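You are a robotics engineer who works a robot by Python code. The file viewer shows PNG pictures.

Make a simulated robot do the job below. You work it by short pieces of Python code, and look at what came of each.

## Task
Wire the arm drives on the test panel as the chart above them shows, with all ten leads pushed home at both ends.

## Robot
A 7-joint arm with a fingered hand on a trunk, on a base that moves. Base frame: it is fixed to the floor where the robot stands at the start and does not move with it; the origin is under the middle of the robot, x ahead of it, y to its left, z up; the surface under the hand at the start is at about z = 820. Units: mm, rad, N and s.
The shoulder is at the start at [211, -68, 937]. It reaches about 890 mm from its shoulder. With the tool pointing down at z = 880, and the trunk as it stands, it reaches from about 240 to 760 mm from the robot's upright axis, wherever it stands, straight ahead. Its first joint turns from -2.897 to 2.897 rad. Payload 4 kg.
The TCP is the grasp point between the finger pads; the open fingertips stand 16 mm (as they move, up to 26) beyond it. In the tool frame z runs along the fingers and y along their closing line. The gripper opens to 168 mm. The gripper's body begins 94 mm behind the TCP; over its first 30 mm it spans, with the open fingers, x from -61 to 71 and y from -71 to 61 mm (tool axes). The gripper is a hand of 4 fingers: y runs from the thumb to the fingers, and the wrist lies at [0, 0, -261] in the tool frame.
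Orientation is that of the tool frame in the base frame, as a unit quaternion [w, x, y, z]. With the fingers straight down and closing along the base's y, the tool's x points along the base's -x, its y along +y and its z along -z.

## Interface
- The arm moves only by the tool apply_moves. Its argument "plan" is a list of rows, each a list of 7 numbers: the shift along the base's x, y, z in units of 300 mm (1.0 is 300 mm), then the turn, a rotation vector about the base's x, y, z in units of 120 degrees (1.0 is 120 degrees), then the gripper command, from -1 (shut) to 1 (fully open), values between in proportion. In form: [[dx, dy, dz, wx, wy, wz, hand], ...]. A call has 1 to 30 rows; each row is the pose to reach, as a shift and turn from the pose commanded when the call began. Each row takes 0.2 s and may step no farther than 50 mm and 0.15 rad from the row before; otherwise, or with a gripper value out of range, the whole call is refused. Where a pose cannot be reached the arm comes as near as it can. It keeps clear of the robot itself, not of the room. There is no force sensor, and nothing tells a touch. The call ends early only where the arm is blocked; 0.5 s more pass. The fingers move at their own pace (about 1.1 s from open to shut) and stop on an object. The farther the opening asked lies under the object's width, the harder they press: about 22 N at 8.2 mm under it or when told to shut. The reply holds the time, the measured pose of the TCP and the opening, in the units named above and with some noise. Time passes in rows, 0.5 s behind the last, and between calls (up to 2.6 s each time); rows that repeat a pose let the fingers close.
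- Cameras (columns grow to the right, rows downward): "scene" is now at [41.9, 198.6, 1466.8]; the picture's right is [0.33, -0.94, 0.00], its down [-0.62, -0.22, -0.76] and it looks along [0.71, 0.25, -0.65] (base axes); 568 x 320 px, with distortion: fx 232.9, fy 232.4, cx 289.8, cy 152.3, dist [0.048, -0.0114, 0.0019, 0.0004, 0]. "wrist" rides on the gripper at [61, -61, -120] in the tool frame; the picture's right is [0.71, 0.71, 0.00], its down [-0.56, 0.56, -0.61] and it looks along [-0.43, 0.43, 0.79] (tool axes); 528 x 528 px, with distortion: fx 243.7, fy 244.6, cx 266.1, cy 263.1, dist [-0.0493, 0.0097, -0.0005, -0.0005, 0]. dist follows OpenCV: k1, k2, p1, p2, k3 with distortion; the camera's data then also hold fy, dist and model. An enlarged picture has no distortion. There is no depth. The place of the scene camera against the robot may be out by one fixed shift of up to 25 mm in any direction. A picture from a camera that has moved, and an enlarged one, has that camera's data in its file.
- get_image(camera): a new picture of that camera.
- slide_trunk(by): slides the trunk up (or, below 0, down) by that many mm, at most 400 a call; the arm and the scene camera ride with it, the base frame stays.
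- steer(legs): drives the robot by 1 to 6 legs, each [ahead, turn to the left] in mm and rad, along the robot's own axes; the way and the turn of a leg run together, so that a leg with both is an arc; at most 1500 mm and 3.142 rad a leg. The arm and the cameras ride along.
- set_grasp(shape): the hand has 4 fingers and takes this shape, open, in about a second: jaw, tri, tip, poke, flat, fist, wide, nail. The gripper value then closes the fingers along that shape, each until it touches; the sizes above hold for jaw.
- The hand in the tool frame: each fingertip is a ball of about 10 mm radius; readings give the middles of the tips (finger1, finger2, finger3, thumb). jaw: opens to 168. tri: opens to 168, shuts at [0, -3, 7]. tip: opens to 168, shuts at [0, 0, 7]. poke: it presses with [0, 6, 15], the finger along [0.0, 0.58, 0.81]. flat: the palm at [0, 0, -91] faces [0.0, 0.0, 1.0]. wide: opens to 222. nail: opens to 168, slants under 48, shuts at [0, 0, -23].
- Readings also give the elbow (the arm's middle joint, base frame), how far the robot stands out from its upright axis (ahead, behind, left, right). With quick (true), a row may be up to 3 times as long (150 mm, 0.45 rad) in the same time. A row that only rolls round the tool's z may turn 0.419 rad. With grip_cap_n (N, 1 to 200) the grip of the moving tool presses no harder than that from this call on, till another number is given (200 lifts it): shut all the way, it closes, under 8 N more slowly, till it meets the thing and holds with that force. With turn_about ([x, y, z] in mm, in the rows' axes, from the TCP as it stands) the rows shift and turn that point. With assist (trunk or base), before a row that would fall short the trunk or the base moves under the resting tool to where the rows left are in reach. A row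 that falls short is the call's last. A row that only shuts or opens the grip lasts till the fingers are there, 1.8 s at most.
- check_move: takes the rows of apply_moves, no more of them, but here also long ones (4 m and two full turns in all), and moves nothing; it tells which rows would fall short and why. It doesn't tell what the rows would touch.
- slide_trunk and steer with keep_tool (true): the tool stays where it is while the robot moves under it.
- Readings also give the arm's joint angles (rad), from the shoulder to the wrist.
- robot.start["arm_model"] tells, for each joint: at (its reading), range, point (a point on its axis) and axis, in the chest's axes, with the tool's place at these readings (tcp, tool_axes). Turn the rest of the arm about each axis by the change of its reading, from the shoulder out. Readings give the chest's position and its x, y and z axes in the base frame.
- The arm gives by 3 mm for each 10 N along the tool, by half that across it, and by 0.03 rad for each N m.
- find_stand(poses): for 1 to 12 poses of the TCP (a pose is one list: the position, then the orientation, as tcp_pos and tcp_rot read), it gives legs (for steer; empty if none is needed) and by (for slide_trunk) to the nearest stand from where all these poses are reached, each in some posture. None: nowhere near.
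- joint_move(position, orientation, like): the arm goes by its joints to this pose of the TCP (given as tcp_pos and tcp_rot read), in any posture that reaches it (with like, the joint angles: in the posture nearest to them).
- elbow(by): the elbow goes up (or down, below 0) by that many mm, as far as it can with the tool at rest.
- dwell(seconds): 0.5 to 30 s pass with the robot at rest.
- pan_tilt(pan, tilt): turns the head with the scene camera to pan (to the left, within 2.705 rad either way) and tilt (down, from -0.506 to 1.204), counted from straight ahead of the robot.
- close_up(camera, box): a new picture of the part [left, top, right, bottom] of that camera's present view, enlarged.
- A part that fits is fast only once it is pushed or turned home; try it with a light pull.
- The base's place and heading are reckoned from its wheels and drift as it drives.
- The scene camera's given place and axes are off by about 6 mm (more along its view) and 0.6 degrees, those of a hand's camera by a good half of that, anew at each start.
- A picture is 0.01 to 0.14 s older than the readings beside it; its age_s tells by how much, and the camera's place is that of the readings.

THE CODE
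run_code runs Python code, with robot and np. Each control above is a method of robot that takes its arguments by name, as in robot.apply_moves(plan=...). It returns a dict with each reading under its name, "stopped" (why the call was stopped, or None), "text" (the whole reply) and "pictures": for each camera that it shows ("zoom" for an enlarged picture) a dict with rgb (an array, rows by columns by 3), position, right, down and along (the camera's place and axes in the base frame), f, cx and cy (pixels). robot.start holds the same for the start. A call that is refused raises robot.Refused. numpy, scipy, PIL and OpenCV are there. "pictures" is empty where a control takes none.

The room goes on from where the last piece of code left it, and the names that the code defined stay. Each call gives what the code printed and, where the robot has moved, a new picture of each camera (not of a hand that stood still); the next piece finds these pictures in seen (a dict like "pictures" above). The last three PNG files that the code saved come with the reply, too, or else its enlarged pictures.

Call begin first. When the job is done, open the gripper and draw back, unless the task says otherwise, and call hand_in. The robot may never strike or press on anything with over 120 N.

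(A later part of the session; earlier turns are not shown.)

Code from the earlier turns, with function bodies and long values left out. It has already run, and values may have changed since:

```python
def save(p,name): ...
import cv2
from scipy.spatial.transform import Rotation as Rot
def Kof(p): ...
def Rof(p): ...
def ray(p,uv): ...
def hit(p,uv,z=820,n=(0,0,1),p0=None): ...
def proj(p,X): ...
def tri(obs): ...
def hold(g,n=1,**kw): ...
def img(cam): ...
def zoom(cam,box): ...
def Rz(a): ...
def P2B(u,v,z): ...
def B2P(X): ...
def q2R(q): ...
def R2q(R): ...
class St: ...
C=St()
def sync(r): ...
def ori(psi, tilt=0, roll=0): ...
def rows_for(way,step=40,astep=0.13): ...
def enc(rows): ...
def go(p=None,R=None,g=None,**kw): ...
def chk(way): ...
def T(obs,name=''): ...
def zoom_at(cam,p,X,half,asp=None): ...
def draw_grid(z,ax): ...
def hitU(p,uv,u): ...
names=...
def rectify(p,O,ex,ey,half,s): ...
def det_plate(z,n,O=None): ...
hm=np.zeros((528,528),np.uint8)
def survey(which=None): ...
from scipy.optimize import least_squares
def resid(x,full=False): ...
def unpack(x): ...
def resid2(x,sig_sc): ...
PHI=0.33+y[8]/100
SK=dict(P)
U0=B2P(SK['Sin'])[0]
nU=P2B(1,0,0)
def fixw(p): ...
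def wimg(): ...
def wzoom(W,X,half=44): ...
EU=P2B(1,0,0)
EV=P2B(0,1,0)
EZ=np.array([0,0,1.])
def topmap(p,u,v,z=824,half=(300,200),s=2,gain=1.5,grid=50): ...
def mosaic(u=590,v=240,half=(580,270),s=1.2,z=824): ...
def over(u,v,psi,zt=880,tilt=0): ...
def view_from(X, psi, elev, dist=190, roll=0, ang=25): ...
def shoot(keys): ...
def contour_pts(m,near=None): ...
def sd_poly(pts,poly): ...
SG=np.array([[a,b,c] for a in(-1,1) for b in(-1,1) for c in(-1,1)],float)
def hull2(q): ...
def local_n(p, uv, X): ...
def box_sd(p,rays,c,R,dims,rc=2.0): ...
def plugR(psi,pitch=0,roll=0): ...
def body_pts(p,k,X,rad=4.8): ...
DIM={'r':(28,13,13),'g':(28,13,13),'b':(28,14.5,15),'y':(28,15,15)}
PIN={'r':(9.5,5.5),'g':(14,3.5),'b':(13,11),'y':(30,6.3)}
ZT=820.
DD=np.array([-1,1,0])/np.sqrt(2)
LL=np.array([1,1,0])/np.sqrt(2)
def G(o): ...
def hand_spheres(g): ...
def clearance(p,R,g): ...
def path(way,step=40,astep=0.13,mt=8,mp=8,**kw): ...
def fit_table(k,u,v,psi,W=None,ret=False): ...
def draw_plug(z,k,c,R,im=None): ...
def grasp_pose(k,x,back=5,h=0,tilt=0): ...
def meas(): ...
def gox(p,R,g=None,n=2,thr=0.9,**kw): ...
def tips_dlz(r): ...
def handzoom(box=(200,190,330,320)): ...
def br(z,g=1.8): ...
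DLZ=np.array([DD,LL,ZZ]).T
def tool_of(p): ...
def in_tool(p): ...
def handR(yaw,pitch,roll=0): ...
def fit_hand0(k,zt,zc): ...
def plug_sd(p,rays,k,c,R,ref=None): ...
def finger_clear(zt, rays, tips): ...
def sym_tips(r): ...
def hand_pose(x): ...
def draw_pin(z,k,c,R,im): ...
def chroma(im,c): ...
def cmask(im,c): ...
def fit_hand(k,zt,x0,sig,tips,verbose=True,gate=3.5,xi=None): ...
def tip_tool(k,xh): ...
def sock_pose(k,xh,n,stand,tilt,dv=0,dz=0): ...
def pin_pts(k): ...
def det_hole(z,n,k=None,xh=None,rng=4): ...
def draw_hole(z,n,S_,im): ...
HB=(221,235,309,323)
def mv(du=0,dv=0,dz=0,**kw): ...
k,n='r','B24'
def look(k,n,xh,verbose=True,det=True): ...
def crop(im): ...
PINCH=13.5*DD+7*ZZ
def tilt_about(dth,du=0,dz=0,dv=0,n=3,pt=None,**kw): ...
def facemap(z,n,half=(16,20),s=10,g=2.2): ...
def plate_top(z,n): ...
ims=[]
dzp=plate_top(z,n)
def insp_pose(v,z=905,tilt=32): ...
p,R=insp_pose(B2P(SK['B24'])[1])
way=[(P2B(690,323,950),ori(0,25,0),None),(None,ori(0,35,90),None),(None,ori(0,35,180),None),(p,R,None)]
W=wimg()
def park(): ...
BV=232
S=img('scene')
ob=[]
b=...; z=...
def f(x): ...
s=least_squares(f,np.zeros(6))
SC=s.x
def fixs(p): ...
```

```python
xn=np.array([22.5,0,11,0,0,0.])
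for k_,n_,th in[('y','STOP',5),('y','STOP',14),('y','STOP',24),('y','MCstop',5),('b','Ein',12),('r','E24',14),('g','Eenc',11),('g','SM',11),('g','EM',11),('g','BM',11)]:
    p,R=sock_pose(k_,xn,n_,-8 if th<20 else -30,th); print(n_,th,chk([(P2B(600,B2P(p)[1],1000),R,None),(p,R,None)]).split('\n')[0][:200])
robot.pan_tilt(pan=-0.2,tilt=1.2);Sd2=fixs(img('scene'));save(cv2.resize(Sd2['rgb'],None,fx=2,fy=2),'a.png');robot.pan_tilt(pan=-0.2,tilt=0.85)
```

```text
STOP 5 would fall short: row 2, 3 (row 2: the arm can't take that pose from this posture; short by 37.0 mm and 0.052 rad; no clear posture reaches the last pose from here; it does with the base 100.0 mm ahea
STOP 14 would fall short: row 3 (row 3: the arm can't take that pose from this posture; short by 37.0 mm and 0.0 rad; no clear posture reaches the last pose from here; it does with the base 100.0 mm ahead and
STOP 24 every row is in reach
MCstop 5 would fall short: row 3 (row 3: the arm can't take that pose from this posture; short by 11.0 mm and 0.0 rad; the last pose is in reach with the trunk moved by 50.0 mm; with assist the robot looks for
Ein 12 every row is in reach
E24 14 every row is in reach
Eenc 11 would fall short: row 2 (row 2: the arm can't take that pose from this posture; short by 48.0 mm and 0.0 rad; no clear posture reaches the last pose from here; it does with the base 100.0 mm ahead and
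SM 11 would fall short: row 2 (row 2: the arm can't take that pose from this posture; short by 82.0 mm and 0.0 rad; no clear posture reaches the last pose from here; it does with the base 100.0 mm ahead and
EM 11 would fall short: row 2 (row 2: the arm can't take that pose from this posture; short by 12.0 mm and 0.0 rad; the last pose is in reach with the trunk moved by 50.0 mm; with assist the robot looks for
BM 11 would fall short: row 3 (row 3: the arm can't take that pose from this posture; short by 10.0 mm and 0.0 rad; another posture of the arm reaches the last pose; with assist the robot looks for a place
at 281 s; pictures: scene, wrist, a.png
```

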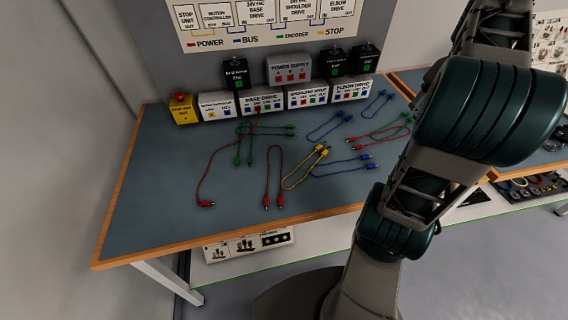

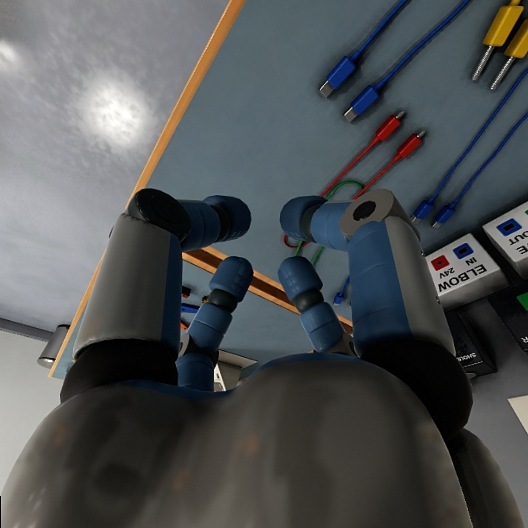

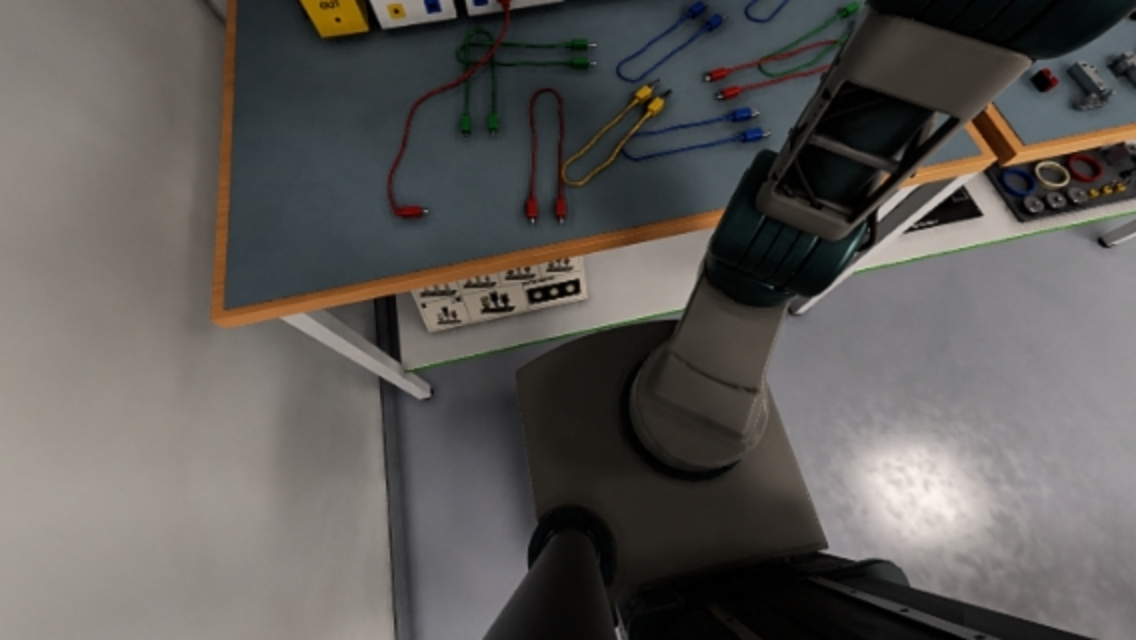

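```python
r=robot.dwell(seconds=0.5);bx,by,bh=r['robot x, y, heading']
for z_ in[300,500,650,700,750,800]:
    X=hit(Sd2,[[259,187],[267,258],[383,192],[414,273],[300,166],[335,160]],z=z_)
    print(z_,((X-[bx,by,0])@Rz(bh))[:,:2].round().tolist())
for z_ in [0,150,250]: print(B2P(hit(Sd2,[[204,185],[330,157],[214,198]],z=z_)))
print(r['text'])
```

```text
300 [[287.0, 240.0], [-28.0, 251.0], [148.0, -339.0], [-200.0, -345.0], [352.0, 22.0], [349.0, -159.0]]
500 [[235.0, 223.0], [-23.0, 232.0], [121.0, -252.0], [-164.0, -257.0], [289.0, 44.0], [286.0, -105.0]]
650 [[196.0, 210.0], [-19.0, 217.0], [101.0, -187.0], [-137.0, -191.0], [241.0, 60.0], [239.0, -64.0]]
700 [[183.0, 206.0], [-18.0, 213.0], [94.0, -165.0], [-128.0, -169.0], [226.0, 66.0], [223.0, -50.0]]
750 [[170.0, 201.0], [-17.0, 208.0], [88.0, -144.0], [-119.0, -147.0], [210.0, 71.0], [208.0, -36.0]]
800 [[158.0, 197.0], [-16.0, 203.0], [81.0, -122.0], [-110.0, -125.0], [194.0, 77.0], [192.0, -23.0]]
[[471.17 810.87   0.  ]
 [470.77   1.85   0.  ]
 [377.   760.     0.  ]]
[[422.44 764.81 150.  ]
 [422.08  41.6  150.  ]
 [338.26 719.32 150.  ]]
[[389.95 734.09 250.  ]
 [389.62  68.1  250.  ]
 [312.43 692.21 250.  ]]
time: 282.0
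tcp_pos: [438.0, 50.4, 1049.4]
tcp_rot: [0.086, 0.611, 0.787, 0.01]
opening: 32.4
shape: jaw
fingertips: [[26.4, 0.2, 6.9], [0.3, 25.4, 5.5], [-26.2, -0.3, 7.4], [0.5, -25.8, 6.6]]
joint angles: [0.653, 0.047, -0.176, 1.784, 0.131, 1.361, -0.773]
elbow: [137.2, 192.2, 1275.1]
trunk travel left (down, up): [-501.0, 89.0]
robot x, y, heading: [-68.6, 221.6, 0.303]
stands out: [496.0, 261.0, 267.0, 390.0]
chest position: [-65.9, 225.7, 1015.6]
chest axes: [[0.9527, 0.3038, 0.0], [-0.3038, 0.9527, 0.0], [0.0, 0.0, 1.0]]
head pan, tilt: [-0.201, 0.85]
at 282 s; pictures: scene, wrist
```

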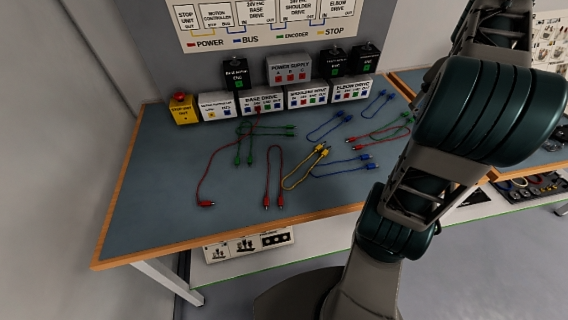

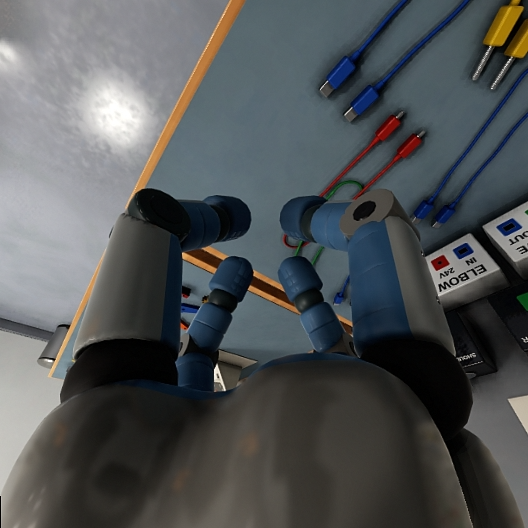

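```python
r=robot.slide_trunk(by=70);r=robot.steer(legs=[[65,0]]);sync(r);print(r['text'])
SKP={n_:B2P(SK[n_]) for n_ in names}
def register(poses,skip=()):
    global PHI,U0,EU,EV,nU
    ob=[]
    for u,v,z_,ps,t in poses:
        go(P2B(u,v,z_),ori(ps,t),1,quiet=True);robot.dwell(seconds=0.5);W=wimg()
        for n_ in names:
            if n_=='STOP' or n_ in skip or n_ in DONE: continue
            c=(SK[n_]-W['position'])@Rof(W)
            if c[2]<60 or abs(c[0]/c[2])>1.0 or abs(c[1]/c[2])>1.0 or c[2]>420: continue
            uv=proj(W,SK[n_])
            if not(45<uv[0]<483 and 45<uv[1]<483) or hm[int(uv[1]),int(uv[0])]: continue
            z=wzoom(W,SK[n_]);b,im=det_plate(z,n_)
            if b is not None: ob.append((n_,z['position'],ray(z,proj(z,b[0]))[0]))
    c0=P2B(U0,200,0)
    def tf(x,X): return c0+Rz(x[3]/100)@(X-c0)+x[:3]
    def f(x): return np.concatenate([np.cross(tf(x,SK[n_])-o,d) for n_,o,d in ob]+[[x[2]*3]])
    s=least_squares(f,np.zeros(4),loss='soft_l1');x=s.x;print(len(ob),'shift',B2P(x[:3]),x[3],'rms',s.fun.std())
    for n_ in names: SK[n_]=tf(x,SK[n_])
    PHI+=x[3]/100;EU=P2B(1,0,0);EV=P2B(0,1,0);nU=EU;U0=B2P(SK['Sin'])[0];print('U0',U0,'PHI',PHI,B2P(SK['Sin']))
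DONE={'B24'}
register([(640,-40,960,0,25),(660,100,930,0,30),(650,200,990,0,25),(660,450,930,0,25),(640,520,980,15,20)])
for k_,n_,th in[('y','STOP',5),('y','STOP',14),('y','MCstop',5),('g','Eenc',11),('g','SM',11),('g','EM',11),('g','BM',11)]:
    p,R=sock_pose(k_,xn,n_,-8 if th<20 else -30,th); print(n_,th,chk([(P2B(600,B2P(p)[1],1000),R,None),(p,R,None)]).split('\n')[0][:200])
W=wimg();z=wzoom(W,SK['STOP']);print(det_hole(z,'STOP')[0]@Rz(PHI),B2P(SK['STOP']),det_hole(z,'STOP')[1:]);save(facemap(z,'STOP'),'a.png')
```

```text
time: 284.8
tcp_pos: [499.7, 70.1, 1120.4]
tcp_rot: [0.086, 0.611, 0.787, 0.01]
opening: 32.4
shape: jaw
fingertips: [[26.4, 0.2, 6.9], [0.3, 25.4, 5.5], [-26.2, -0.3, 7.4], [0.5, -25.8, 6.6]]
joint angles: [0.668, 0.017, -0.176, 1.785, 0.141, 1.36, -0.77]
elbow: [196.3, 210.0, 1353.9]
trunk travel left (down, up): [-571.0, 19.0]
robot x, y, heading: [-1.9, 245.7, 0.307]
stands out: [496.0, 263.0, 267.0, 390.0]
chest position: [-5.1, 245.9, 1086.3]
chest axes: [[0.9525, 0.3045, 0.0003], [-0.3045, 0.9525, 0.0], [-0.0003, -0.0001, 1.0]]
head pan, tilt: [-0.201, 0.85]
29 shift [0.63 0.5  0.1 ] -0.01595473266401878 rms 0.6386945837721623
U0 811.3316975789566 PHI 0.3352279975890698 [811.33 173.94 860.2 ]
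STOP 5 every row is in reach
STOP 14 every row is in reach
MCstop 5 every row is in reach
Eenc 11 every row is in reach
SM 11 every row is in reach
EM 11 every row is in reach
BM 11 every row is in reach
[811.33 599.82 859.95] [811.33 598.65 860.2 ] (29.720666885375977, 1.0000001192092896)
at 295 s; pictures: scene, wrist, a.png
```

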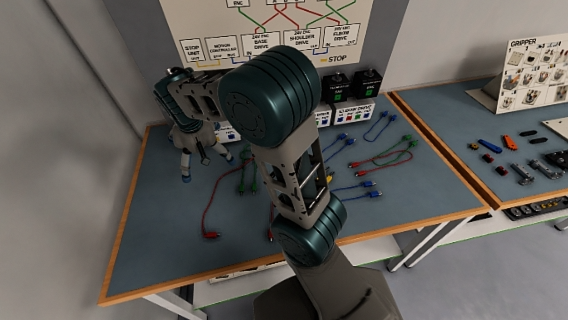

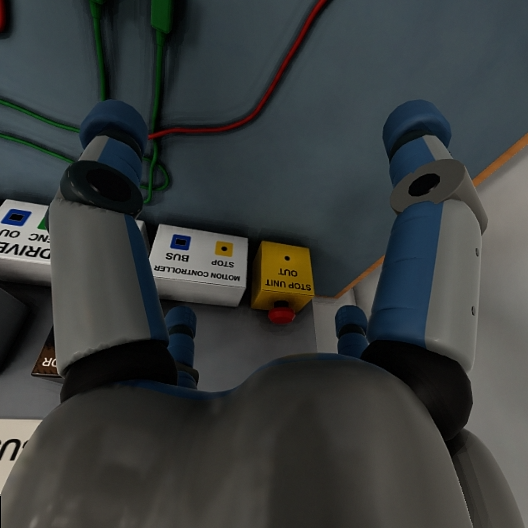

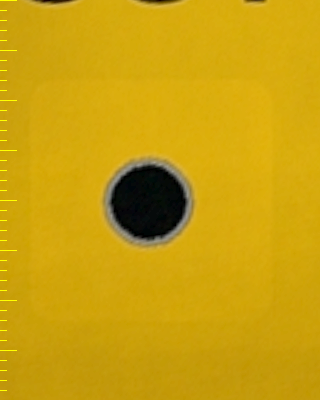

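```python
SK['STOP']=SK['MCstop']+95.5*EV
GRIP={'r':18,'g':18,'b':20.3,'y':21}; ZC=17.9
C.psi=15;C.tilt=20
def goto(p,psi=None,tilt=None,g=None,via=None,check=True,**kw):
    psi=C.psi if psi is None else psi;tilt=C.tilt if tilt is None else tilt
    p=C.p if p is None else np.array(p,float)
    m=int(max(1,np.ceil(abs(psi-C.psi)/30)))
    way=[(C.p+(p-C.p)*i/m,ori(C.psi+(psi-C.psi)*i/m,C.tilt+(tilt-C.tilt)*i/m),g) for i in range(1,m+1)]
    if check:
        s=chk(way)
        if not s.startswith('every'): raise RuntimeError(s)
    kw.setdefault('quiet',True);r=path(way,**kw);C.psi,C.tilt=psi,tilt;return r
def grasp_pose(k,x,back=5,h=0):
    R=ori(x[2],0);a=(GRIP[k]/2+10)/np.sqrt(2)
    c=P2B(x[0],x[1],ZT+ZC+h)-plugR(x[2])[:,0]*(a+14-back+1.2)
    return c,R
def hover(k,u,v,psi,zs=930,op=42):
    if C.p[2]<zs-5: goto(np.r_[C.p[:2],zs])
    p,R=grasp_pose(k,(u,v,psi),h=25)
    goto(np.r_[p[:2],zs],psi,0,G(op));goto(p);robot.dwell(seconds=0.5)
    x=fit_table(k,u,v,psi);return x
def xh_nom(k): return np.array([(GRIP[k]/2+10)/np.sqrt(2)+9,0,ZC-DIM[k][2]/2,0,0,0.])
def descend(k,x,zc=836.6):
    p,R=grasp_pose(k,x,h=5);off=C.p-np.array(C.last['tcp_pos']);off[2]=0
    goto(p+off*0.6,x[2],0,mt=0,check=False);robot.dwell(seconds=0.5)
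    for it in range(3):
        z=handzoom(HB);t,_=tool_of(z);x0=xh_nom(k);x0[2]=(t[2]*0.5+0.5*(C.p[2]+0.9) if it==0 else ZT+ZC)-ZT-DIM[k][2]/2;x0[0]+=1.2
        xh=fit_hand(k,in_tool(z),x0,np.array([5,5,0.05,8,0.1,0.3]),sym_tips(C.last),gate=5)
        dd=xh[0]-x0[0];dl=xh[1]+0.6;dy=xh[3]
        if it>0 and abs(dd)<1.3 and abs(dl)<1.3 and abs(dy)<3: break
        if it==2: break
        if it>0: go(C.p+[0,0,3],mt=-4,quiet=True)
        cpl=C.p+C.R@(xh[0]*DD+dl*LL);Rn=ori(C.psi+dy,0);pn=cpl-Rn@(x0[0]*DD);C.psi+=dy
        path([(np.r_[pn[:2],C.p[2]],Rn,None),(np.r_[pn[:2],zc],Rn,None)],mt=-4,quiet=True);robot.dwell(seconds=0.5)
    print('tcp z',C.last['tcp_pos'][2],tips_dlz(C.last)[:,2]);return xh
def grip(k,lift=25):
    go(g=G(GRIP[k]+8),mt=-4,quiet=True);go(g=G(GRIP[k]),mt=-4,quiet=True);robot.dwell(seconds=0.5)
    a=crop(br(handzoom(HB),1.8))
    r=go(C.p+[0,0,lift],step=8,mt=-4,quiet=True);r=robot.dwell(seconds=0.5);C.last=r;print(tips_dlz(r).round(1).tolist())
    xh=fit_hand(k,in_tool(handzoom(HB)),xh_nom(k),np.array([4,3,0.1,6,0.3,1]),sym_tips(r));return xh,np.hstack([a,crop(C.dbg)])
k='y';x=hover(k,581,138,-52);a=C.dbg
xh=descend(k,x);b=crop(C.dbg);save(np.hstack([a[60:480],b]),'a.png')
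```

```text
plug y [573.62 140.25 -56.36] inl 0.85
hand [18.52  1.6  19.56 -0.2  -0.01  0.04] n 329 inl 0.78 tip [62.52  1.45 19.56]
STOPPED None [ 3.53 -2.27 13.5 ] 2.570845110944371
time: 301.4
tcp_pos: [477.6, 339.7, 850.1]
tcp_rot: [0.02, 0.657, 0.754, -0.01]
opening: 42.3
shape: jaw
fingertips: [[29.8, 0.2, 7.5], [-0.4, 30.2, 7.5], [-29.9, -0.6, 6.6], [-0.1, -30.2, 6.1]]
joint angles: [0.094, 0.005, 0.199, 2.403, 0.051, 0.532, 0.047]
elbow: [299.9, 317.9, 1336.2]
joints allow a turn about the tool's z of: [3.316, -3.316]
trunk travel left (down, up): [-571.0, 19.0]
robot x, y, heading: [-2.0, 245.7, 0.307]
stands out: [566.0, 263.0, 267.0, 267.0]
chest position: [-6.3, 245.9, 1086.5]
chest axes: [[0.9525, 0.3046, 0.002], [-0.3046, 0.9525, -0.0004], [-0.0021, -0.0002, 1.0]]
head pan, tilt: [-0.201, 0.85]
Traceback (most recent call last):
  File "code49", line 42, in <module>
    xh=descend(k,x);b=crop(C.dbg);save(np.hstack([a[60:480],b]),'a.png')
  File "code49", line 34, in descend
    path([(np.r_[pn[:2],C.p[2]],Rn,None),(np.r_[pn[:2],zc],Rn,None)],mt=-4,quiet=True);robot.dwell(seconds=0.5)
    ~~~~^^^^^^^^^^^^^^^^^^^^^^^^^^^^^^^^^^^^^^^^^^^^^^^^^^^^^^^^^^^^^^^^^^^^^^^^^^^^^^
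  File "code28", line 29, in path
    return _path(way,step,astep,**kw)
  File "code24", line 11, in path
    print('STOPPED',r['stopped'],B2P(e),ea); print(r['text']); sync(r); raise RuntimeError('stopped')
                                                                        ^^^^^^^^^^^^^^^^^^^^^^^^^^^^^
RuntimeError: stopped
at 301 s; pictures: scene, wrist, 658_zoom.png, 659_zoom.png, 662_zoom.png
```

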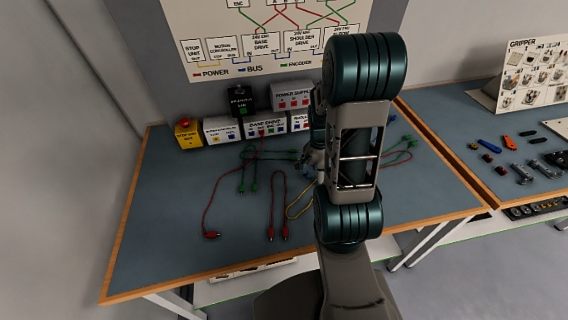

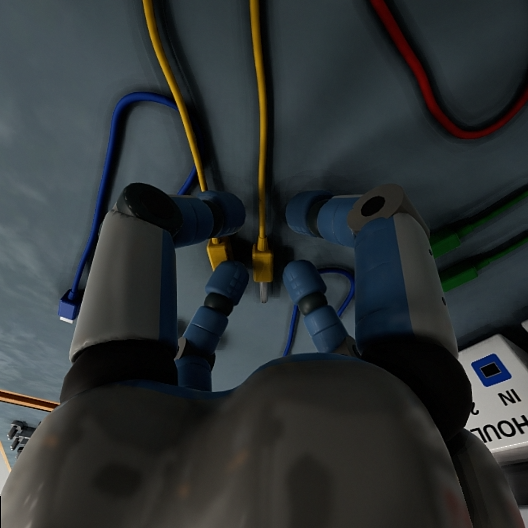

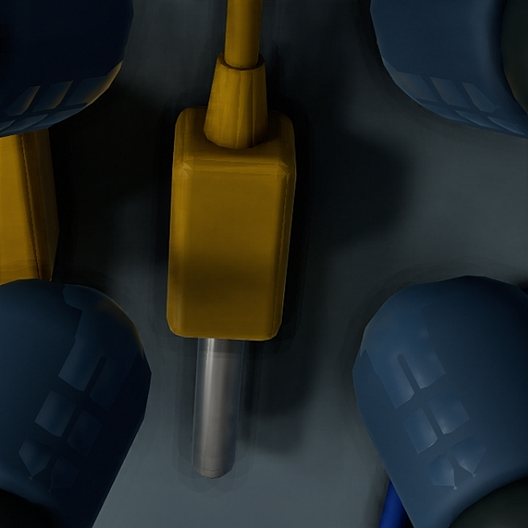

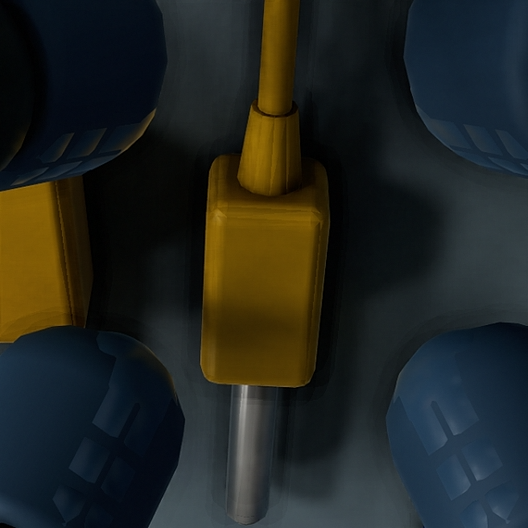

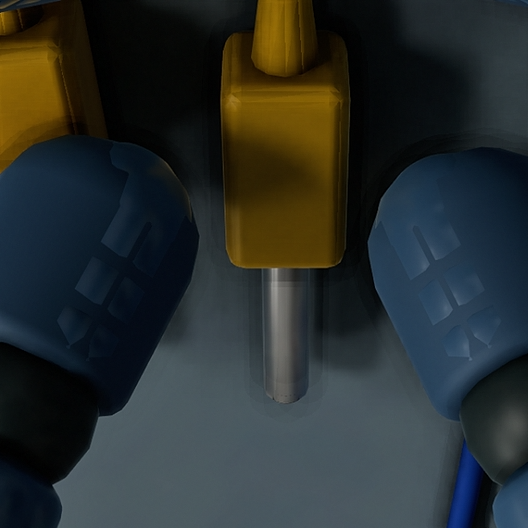

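```python
r=robot.apply_moves(plan=[[0,0,15/300,0,0,0,G(42)],[0,0,30/300,0,0,0,G(42)]]);r=robot.dwell(seconds=0.5);sync(r);print(B2P(C.p))
def _path(way,step=40,astep=0.13,quiet=False,tol=9,**kw):
    rows=rows_for(way,step,astep)
    while rows:
        ch=rows[:22];rows=rows[22:]
        r=robot.apply_moves(plan=enc(ch),**kw)
        C.p,C.R,C.g=ch[-1];C.last=r
        e=np.array(r['tcp_pos'])-C.p; ea=np.degrees(np.linalg.norm(Rot.from_matrix(q2R(r['tcp_rot'])@C.R.T).as_rotvec()))
        if r['stopped'] or 'short' in r['text']:
            print('STOPPED',r['stopped'],B2P(e),ea); print(r['text']); sync(r); raise RuntimeError('stopped')
        if np.linalg.norm(e)>tol or ea>4: raise RuntimeError('deviation %s %.1f'%(B2P(e),ea))
    if not quiet: print('at',B2P(r['tcp_pos']),'err',B2P(e),round(ea,2),'open',r['opening'])
    return r
def lower_to(zc,step=4,lim=4.0):
    while C.p[2]>zc+0.01:
        r=go(np.r_[C.p[:2],max(zc,C.p[2]-step)],mt=-4,quiet=True);e=r['tcp_pos'][2]-C.p[2]
        if e>lim:
            print('blocked at',r['tcp_pos'][2],'cmd',C.p[2]);go(np.r_[C.p[:2],r['tcp_pos'][2]+1],mt=-4,quiet=True);return False
    return True
def rel_fit(k,contact=False):
    z=handzoom(HB if contact else (221,222,309,310));t,_=tool_of(z);x0=xh_nom(k)
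    x0[2]=(ZT+ZC if contact else t[2]*0.5+0.5*(C.p[2]+0.9))-ZT-DIM[k][2]/2;x0[0]+=1.2
    xh=fit_hand(k,in_tool(z),x0,np.array([6,6,0.05,10,0.1,0.3]),sym_tips(C.last),gate=6)
    return xh,xh[0]-x0[0],xh[1]+0.6,xh[3]
def correct(xh,dd,dl,dy):
    cpl=C.p+C.R@(xh[0]*DD+dl*LL);C.psi+=dy;Rn=ori(C.psi,0);pn=cpl-Rn@((xh[0]-dd)*DD)
    go(np.r_[pn[:2],C.p[2]],Rn,mt=-4,quiet=True);robot.dwell(seconds=0.5)
def descend(k,x,zc=836.6,bias=0):
    p,R=grasp_pose(k,x,h=17);off=C.p-np.array(C.last['tcp_pos']);off[2]=0
    goto(p+off*0.6,x[2],0,check=False);robot.dwell(seconds=0.5)
    for it in range(2):
        xh,dd,dl,dy=rel_fit(k);dl+=bias
        if abs(dd)<1.2 and abs(dl)<0.8 and abs(dy)<2: break
        correct(xh,dd,dl,dy)
    if not lower_to(zc): raise RuntimeError('blocked')
    robot.dwell(seconds=0.5);xh,dd,dl,dy=rel_fit(k,True)
    if abs(dd)>1.5 or abs(dl)>1.8 or abs(dy)>4:
        go(C.p+[0,0,3],mt=-4,quiet=True);correct(xh,dd,dl,dy);lower_to(zc);robot.dwell(seconds=0.5);xh,dd,dl,dy=rel_fit(k,True)
    print('tcp z',C.last['tcp_pos'][2],tips_dlz(C.last)[:,2]);return xh
x=hover(k,573.6,140,-56.4,zs=860,op=33);a=C.dbg
W=wimg();save(topmap(W,570,140,828,(60,60),6,grid=20),'b.png')
try: xh=descend(k,x,bias=0.8)
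except RuntimeError as e: print(e)
save(np.hstack([a,C.dbg]),'a.png')
```

```text
[558.36 167.11 863.7 ]
plug y [574.4  139.18 -56.35] inl 0.73
hand [23.01  0.89 29.55  0.49 -0.    0.02] n 346 inl 0.84 tip [67.01  1.27 29.55]
hand [24.22 -1.65 29.38  0.01 -0.    0.  ] n 324 inl 0.82 tip [68.22 -1.64 29.39]
hand [22.98 -1.72 10.41 -0.31 -0.01  0.03] n 334 inl 0.74 tip [66.98 -1.95 10.42]
hand [24.61 -0.23 10.41 -0.29 -0.01  0.04] n 338 inl 0.71 tip [68.61 -0.46 10.42]
tcp z 838.9 [7.4 6.1 7.  7.2]
at 313 s; pictures: scene, wrist, b.png, a.png
```

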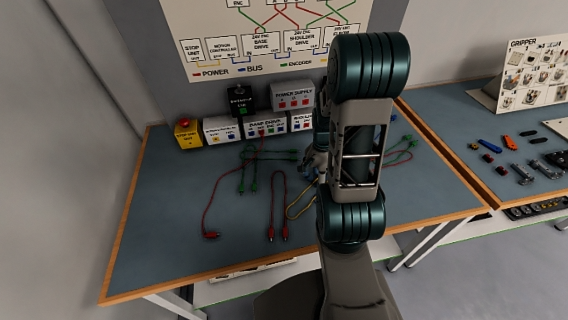

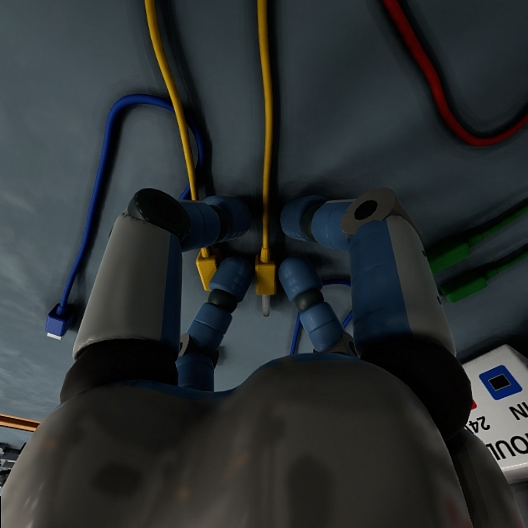

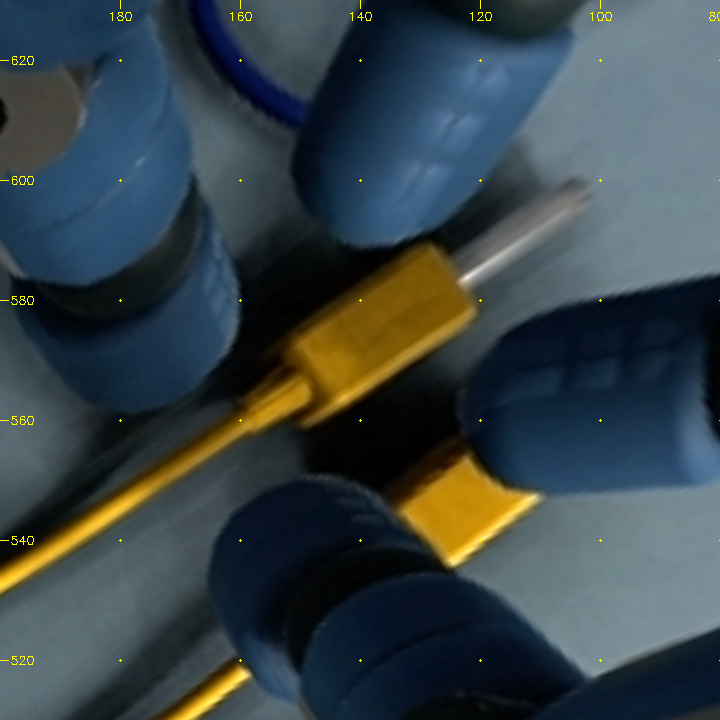

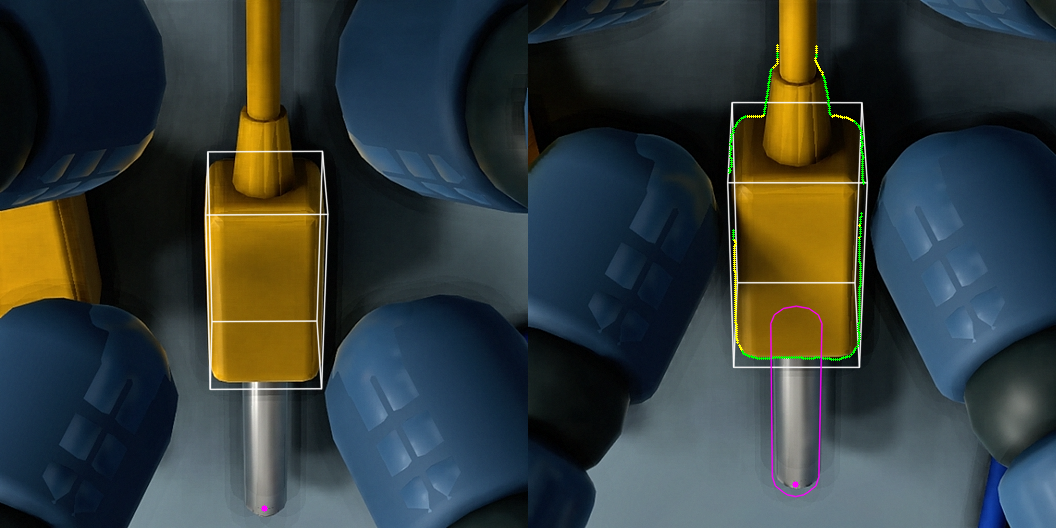

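```python
PIN['y']=(29,6.35);DIM['y']=(28,14.6,14.6);GRIP['y']=20.5
def grip(k,lift=25):
    go(g=G(GRIP[k]),mt=-4,quiet=True);robot.dwell(seconds=0.5)
    a=crop(br(handzoom(HB),1.8))
    r=go(C.p+[0,0,lift],step=8,mt=-4,quiet=True);r=robot.dwell(seconds=0.5);C.last=r;print(tips_dlz(r).round(1).tolist())
    xh=fit_hand(k,in_tool(handzoom(HB)),xh_nom(k),np.array([4,3,0.1,6,0.3,1]),sym_tips(r));return xh,np.hstack([a,crop(C.dbg)])
def crop(im): return im[40:510,130:400]
xh,im=grip(k);save(im,'a.png')
```

```text
[[-13.2, 12.9, 6.7], [15.3, 13.9, 6.7], [14.8, -14.9, 6.0], [-13.7, -14.3, 5.2]]
hand [22.71 -0.26 10.63 -0.24 -0.11  0.06] n 192 inl 0.70 tip [65.71 -0.44 10.71]
at 317 s; pictures: scene, wrist, a.png
```

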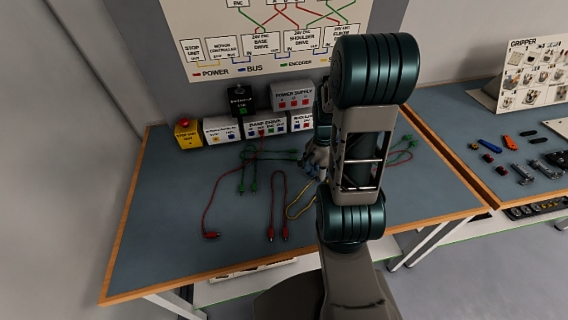

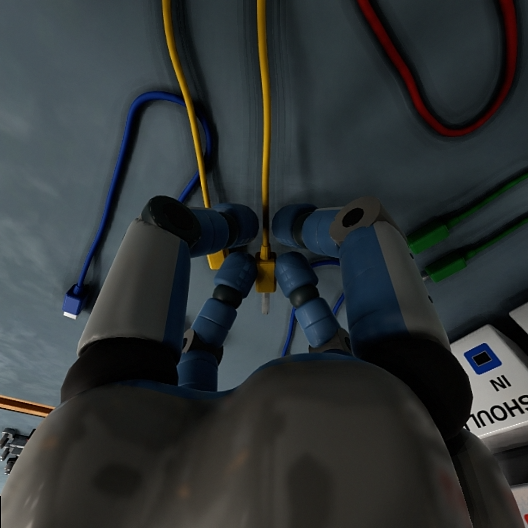

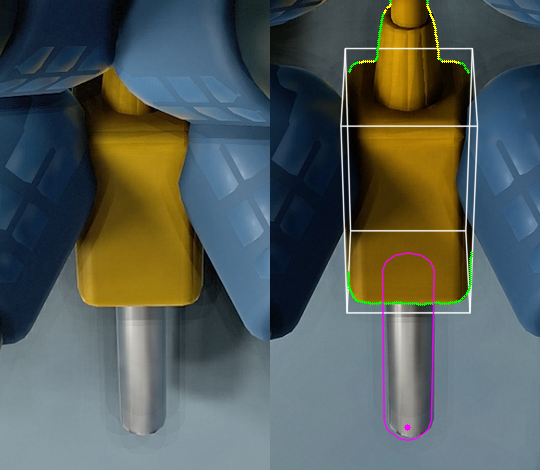

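```python
goto(P2B(540,160,1000),-40,10,step=25)
goto(P2B(550,150,1200),-10,35,step=25)
goto(P2B(560,170,1360),0,50,step=20)
robot.dwell(seconds=1);save(img('scene'),'b.png')
goto(P2B(560,640,1360),20,50,step=20);robot.dwell(seconds=2)
print(C.last['joint angles'])
```

```text
Traceback (most recent call last):
  File "code52", line 5, in <module>
    goto(P2B(560,640,1360),20,50,step=20);robot.dwell(seconds=2)
    ~~~~^^^^^^^^^^^^^^^^^^^^^^^^^^^^^^^^^
  File "code49", line 11, in goto
    if not s.startswith('every'): raise RuntimeError(s)
                                  ^^^^^^^^^^^^^^^^^^^^^
RuntimeError: would fall short: row 2 (row 2: the arm can't take that pose from this posture; short by 83.0 mm and 0.052 rad; another posture of the arm reaches the last pose; with assist the robot looks for a place from which the rows are in reach)
fingertips at the last pose, as now bent (base frame): [[307.0, 796.0, 1348.0], [321.0, 808.0, 1369.0], [339.0, 786.0, 1368.0], [324.0, 774.0, 1347.0]]
at 326 s; pictures: scene, wrist, b.png
```

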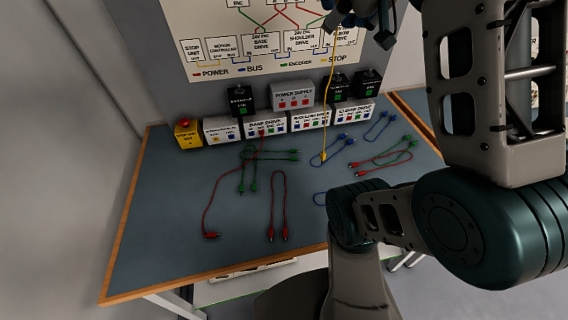

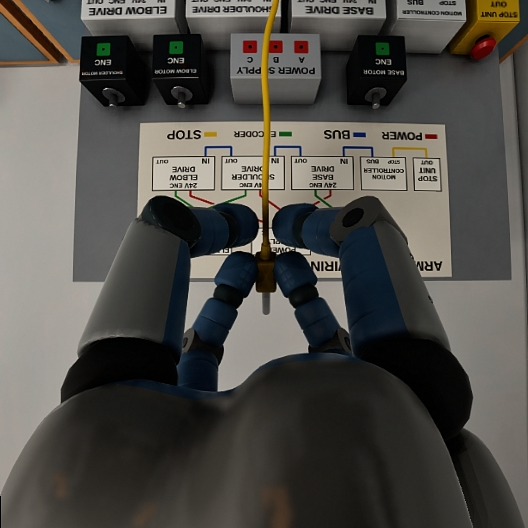

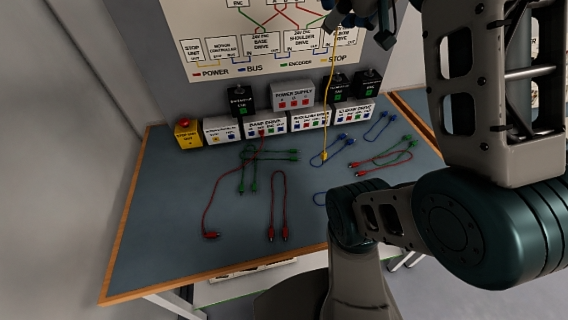

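```python
S=fixs(img('scene'));z=fixs(zoom('scene',[280,125,375,179]));save(br(z,1.6),'a.png')
print(B2P(hitU(S,[[324,157],[324,166]],560)),C.last['joint angles'],C.last['elbow'])
for u,v,z_,ps,t in[(560,600,1330,35,50),(600,600,1330,35,60),(600,620,1320,40,70),(560,620,1320,45,40),(620,600,1320,30,55),(600,560,1320,30,55)]:
    print(u,v,z_,ps,t,chk([(P2B(u,v,z_),ori(ps,t),None)]).split('\n')[0][:150])
```

```text
[[560.   150.13 942.38]
 [560.   144.65 894.21]] [0.286, -0.363, -0.649, 1.522, 0.208, 1.393, -0.96] [98.8, 220.8, 1317.0]
560 600 1330 35 50 every row is in reach
600 600 1330 35 60 every row is in reach
600 620 1320 40 70 every row is in reach
560 620 1320 45 40 every row is in reach
620 600 1320 30 55 every row is in reach
600 560 1320 30 55 every row is in reach
at 326 s; pictures: scene, wrist, a.png
```

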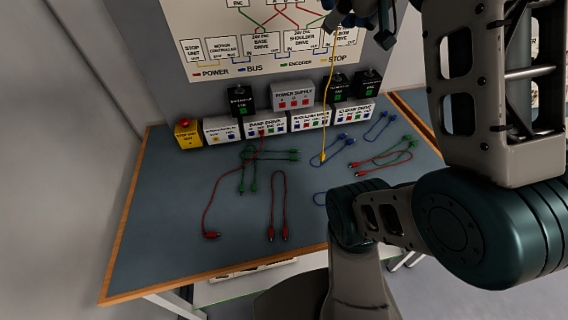

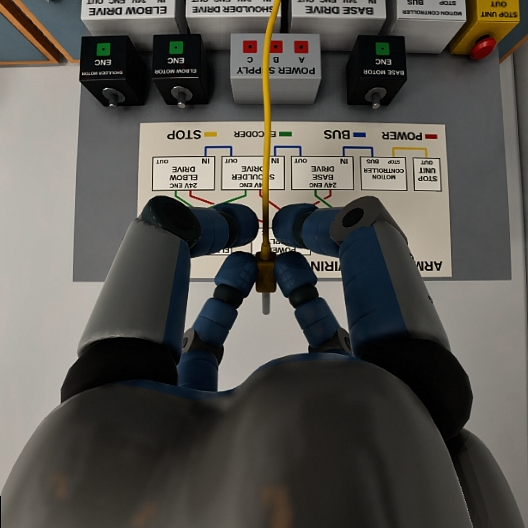

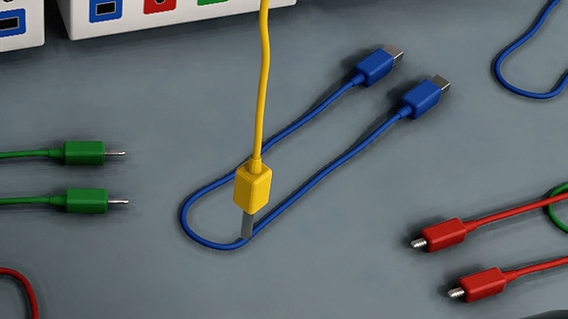

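```python
goto(P2B(600,400,1335),15,55,step=20);goto(P2B(640,650,1315),35,60,step=15);robot.dwell(seconds=2)
goto(P2B(640,650,1278),35,55,step=10)
goto(P2B(600,655,1240),35,45,step=10)
goto(P2B(520,660,1150),35,30,step=15)
goto(P2B(520,610,1070),20,20,step=15)
save(img('scene'),'b.png')
p,R=sock_pose(k,xh,'STOP',40,5)
goto(p+[0,0,40],-xh[3],5,step=20)
xh=fit_hand(k,in_tool(handzoom(HB)),xh,np.array([3,2,0.1,5,0.3,1]),sym_tips(C.last));save(C.dbg,'a.png')
```

```text
hand [22.9  -0.18 10.63  1.08 -0.12  0.14] n 95 inl 0.58 tip [65.89  0.62 10.72]
at 348 s; pictures: scene, wrist, b.png, a.png
```

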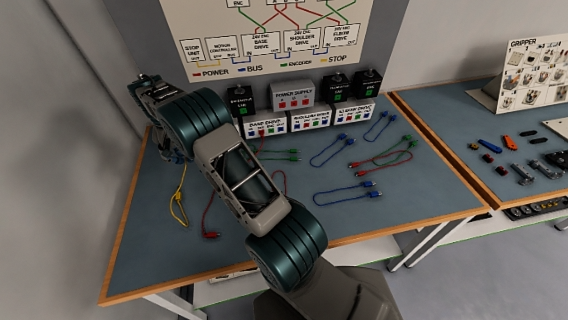

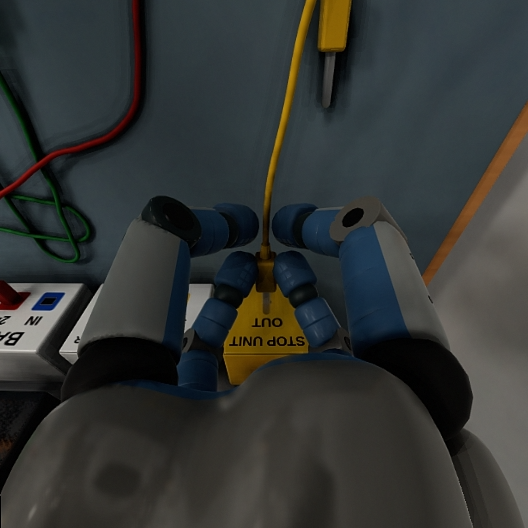

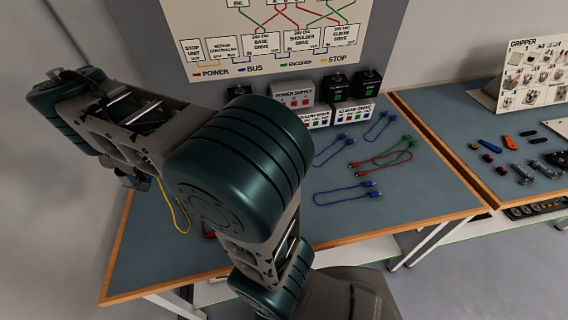

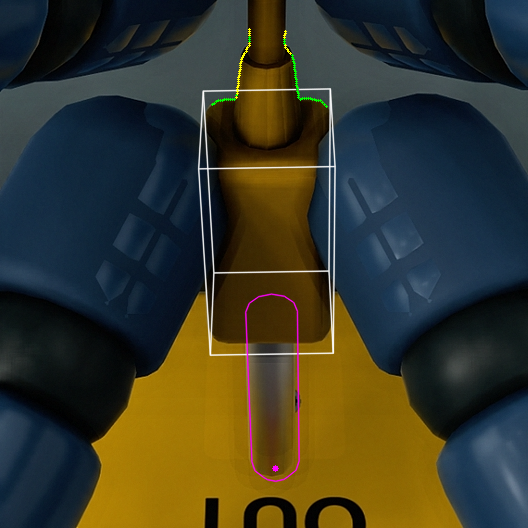

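```python
def pin_match(k,zt,xh,rng=9):
    c,R=hand_pose(xh);poly=hull2(proj(zt,c+pin_pts(k)@R.T));body=hull2(proj(zt,c+(SG*np.array(DIM[k])/2)@R.T))
    P=[];N=[];cen=poly.mean(0)
    for a,b in zip(poly,np.roll(poly,-1,0)):
        L=np.linalg.norm(b-a)
        if L<1e-3: continue
        nr=np.array([b[1]-a[1],a[0]-b[0]])/L
        for t in np.arange(0.25,L,0.5): P.append(a+(b-a)*t/L);N.append(nr)
    P=np.array(P);N=np.array(N);m=sd_poly(P,body)>0;P=P[m];N=N[m]
    tp=proj(zt,c+R[:,0]*(14+PIN[k][0]));m=np.linalg.norm(P-tp,axis=1)<(70 if k!='b' else 90);P=P[m];N=N[m]
    f=np.sqrt(cv2.GaussianBlur(zt['rgb'].astype(np.float32),(0,0),0.9));gx=cv2.Sobel(f,-1,1,0);gy=cv2.Sobel(f,-1,0,1)
    sc=np.zeros((2*rng+1,2*rng+1));wt=np.where(np.abs(N[:,1])>0.5,1.5,1)
    for iy in range(-rng,rng+1):
        for ix in range(-rng,rng+1):
            q=np.round(P+[ix,iy]).astype(int);q=np.clip(q,0,527)
            gN=np.linalg.norm(gx[q[:,1],q[:,0]]*N[:,:1]+gy[q[:,1],q[:,0]]*N[:,1:],axis=1)
            sc[iy+rng,ix+rng]=(np.sqrt(np.minimum(gN,6))*wt).mean()
    j=np.unravel_index(sc.argmax(),sc.shape);sh=np.array([j[1]-rng,j[0]-rng]);return sh,sc[j]
def refit(k,xh):
    robot.dwell(seconds=0.5);zt=in_tool(handzoom(HB))
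    xh=fit_hand(k,zt,xh,np.array([3,2,0.1,5,0.3,1]),sym_tips(C.last))
    sh,sc=pin_match(k,zt,xh);tt=tip_tool(k,xh);D=(tt-zt['position'])@zt['along']
    off=(zt['right']*sh[0]+zt['down']*sh[1])*D/zt['f'];print('pin shift px',sh,round(sc,2),off@DLZ)
    x2=xh.copy();x2[:3]+=off@DLZ;im=br(zt,1.7);c,R=hand_pose(x2);draw_pin(zt,k,c,R,im);C.dbg=np.hstack([crop(C.dbg),crop(im)]);return x2
p,R=sock_pose(k,xh,'STOP',120,5);goto(p+[0,0,15]);xh[3]=0
xh=refit(k,xh);save(C.dbg,'a.png')
```

```text
hand [22.24 -0.1  10.65 -1.2  -0.22  0.21] n 174 inl 0.67 tip [65.23 -1.   10.82]
pin shift px [ 3 -1] 2.29 [-0.11  0.4   0.08]
at 350 s; pictures: scene, wrist, a.png
```

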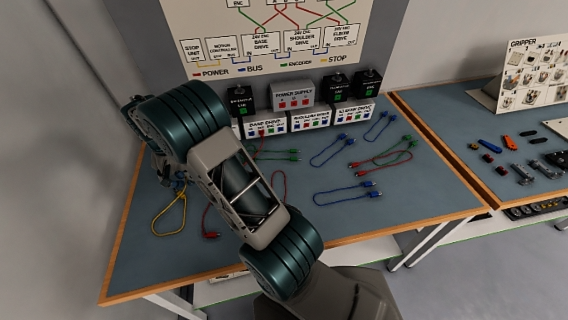

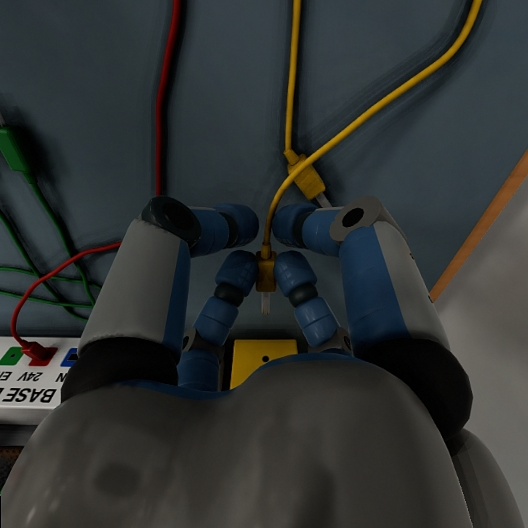

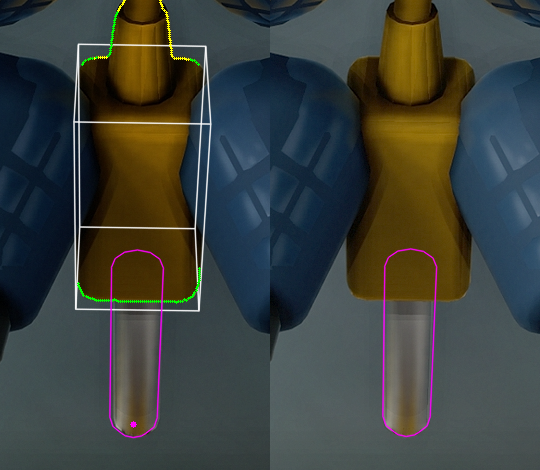

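```python
TH0={'r':14,'g':11,'b':12,'y':6}
def look(k,n,xh,verbose=True):
    z=handzoom(HB if k!='y' else (221,248,309,336));S_,sc,fr=det_hole(z,n,k,xh);t,Rt=tool_of(z);tt=tip_tool(k,xh);tip=t+Rt@tt
    w=S_-z['position'];w/=np.linalg.norm(w)
    dl=tip-(C.p+C.R@tt);C.hist.append(dl);dm=np.mean(C.hist[-5:],0)
    pos=z['position']+dm-dl
    S2=z['position']+w*((SK[n]-pos)@w)
    e=B2P(tip-S2)
    im=br(z,1.7);c,R=hand_pose(xh);draw_pin(z,k,t+Rt@c,Rt@R,im);draw_hole(z,n,S_,im);C.dbg=im;C.z=z;C.S=S_;C.sc=sc
    if verbose: print('tip-hole',e,'off',B2P(S_-SK[n])[1:],'r-c',B2P(dl),'sc %.0f %.2f'%(sc,fr))
    return e
def approach(k,n,xh,th=None):
    th=TH0[k] if th is None else th;C.th0=th+xh[4]
    p,R=sock_pose(k,xh,n,45,th);goto(p,-xh[3],th,step=20)
    p,R=sock_pose(k,xh,n,13,th);goto(p,step=15,check=False,mp=0);robot.dwell(seconds=0.5);C.hist=[];ims=[]
    e=look(k,n,xh);ims.append(crop(C.dbg))
    for st in[9,6,4,2.5]:
        if C.sc<6 or abs(e[1])>5 or abs(e[2])>5: save(np.hstack(ims),'a.png');raise RuntimeError('hole not seen')
        mv(-st-e[0],-e[1],-e[2]);robot.dwell(seconds=0.5);e=look(k,n,xh)
    for i in range(3):
        if abs(e[1])<0.45 and abs(e[2])<0.5: break
        if e[0]>-2.4: mv(-2.5,0,0);e[0]-=2.5
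        mv(1.2,-e[1],-e[2]);robot.dwell(seconds=0.5);e=look(k,n,xh)
    ims.append(crop(C.dbg));C.e=e;C.neutral=np.mean([B2P(h) for h in C.hist[-4:]],0);return ims
def enter(k,n,xh,depth):
    e=C.e;mv(depth-e[0],-e[1]*0.6,-e[2]*0.6,step=2.5);robot.dwell(seconds=0.5);C.depth=depth;e=look(k,n,xh);return crop(C.dbg)
n='STOP';ims=approach(k,n,xh);ims.append(enter(k,n,xh,7));save(np.hstack(ims),'a.png')
```

```text
tip-hole [-12.37   0.93   3.45] off [0.83 0.  ] r-c [0.62 1.76 3.46] sc 28 0.80
tip-hole [-10.26  -0.43  -0.37] off [-0.75 -1.42] r-c [-1.98 -0.29  2.55] sc 27 1.00
tip-hole [-5.75 -0.24  0.19] off [0.83 0.33] r-c [-0.08  1.1   3.4 ] sc 23 0.72
tip-hole [-4.07 -0.48 -0.08] off [ 0.83 -1.42] r-c [-1.19  0.59  2.28] sc 22 0.68
tip-hole [-2.16  0.49  0.4 ] off [ 0.25 -0.92] r-c [-0.32  0.51  2.82] sc 20 0.62
tip-hole [-3.89 -0.95 -0.1 ] off [ 0.42 -2.58] r-c [-2.2  -0.32  2.03] sc 21 0.68
tip-hole [-2.67 -0.03 -0.1 ] off [-0.5  -0.58] r-c [-1.09 -1.23  3.19] sc 21 0.65
tip-hole [ 5.86  0.59 -1.28] off [ 0.17 -1.25] r-c [-2.63  0.03  1.59] sc 12 0.21
at 363 s; pictures: scene, wrist, a.png
```

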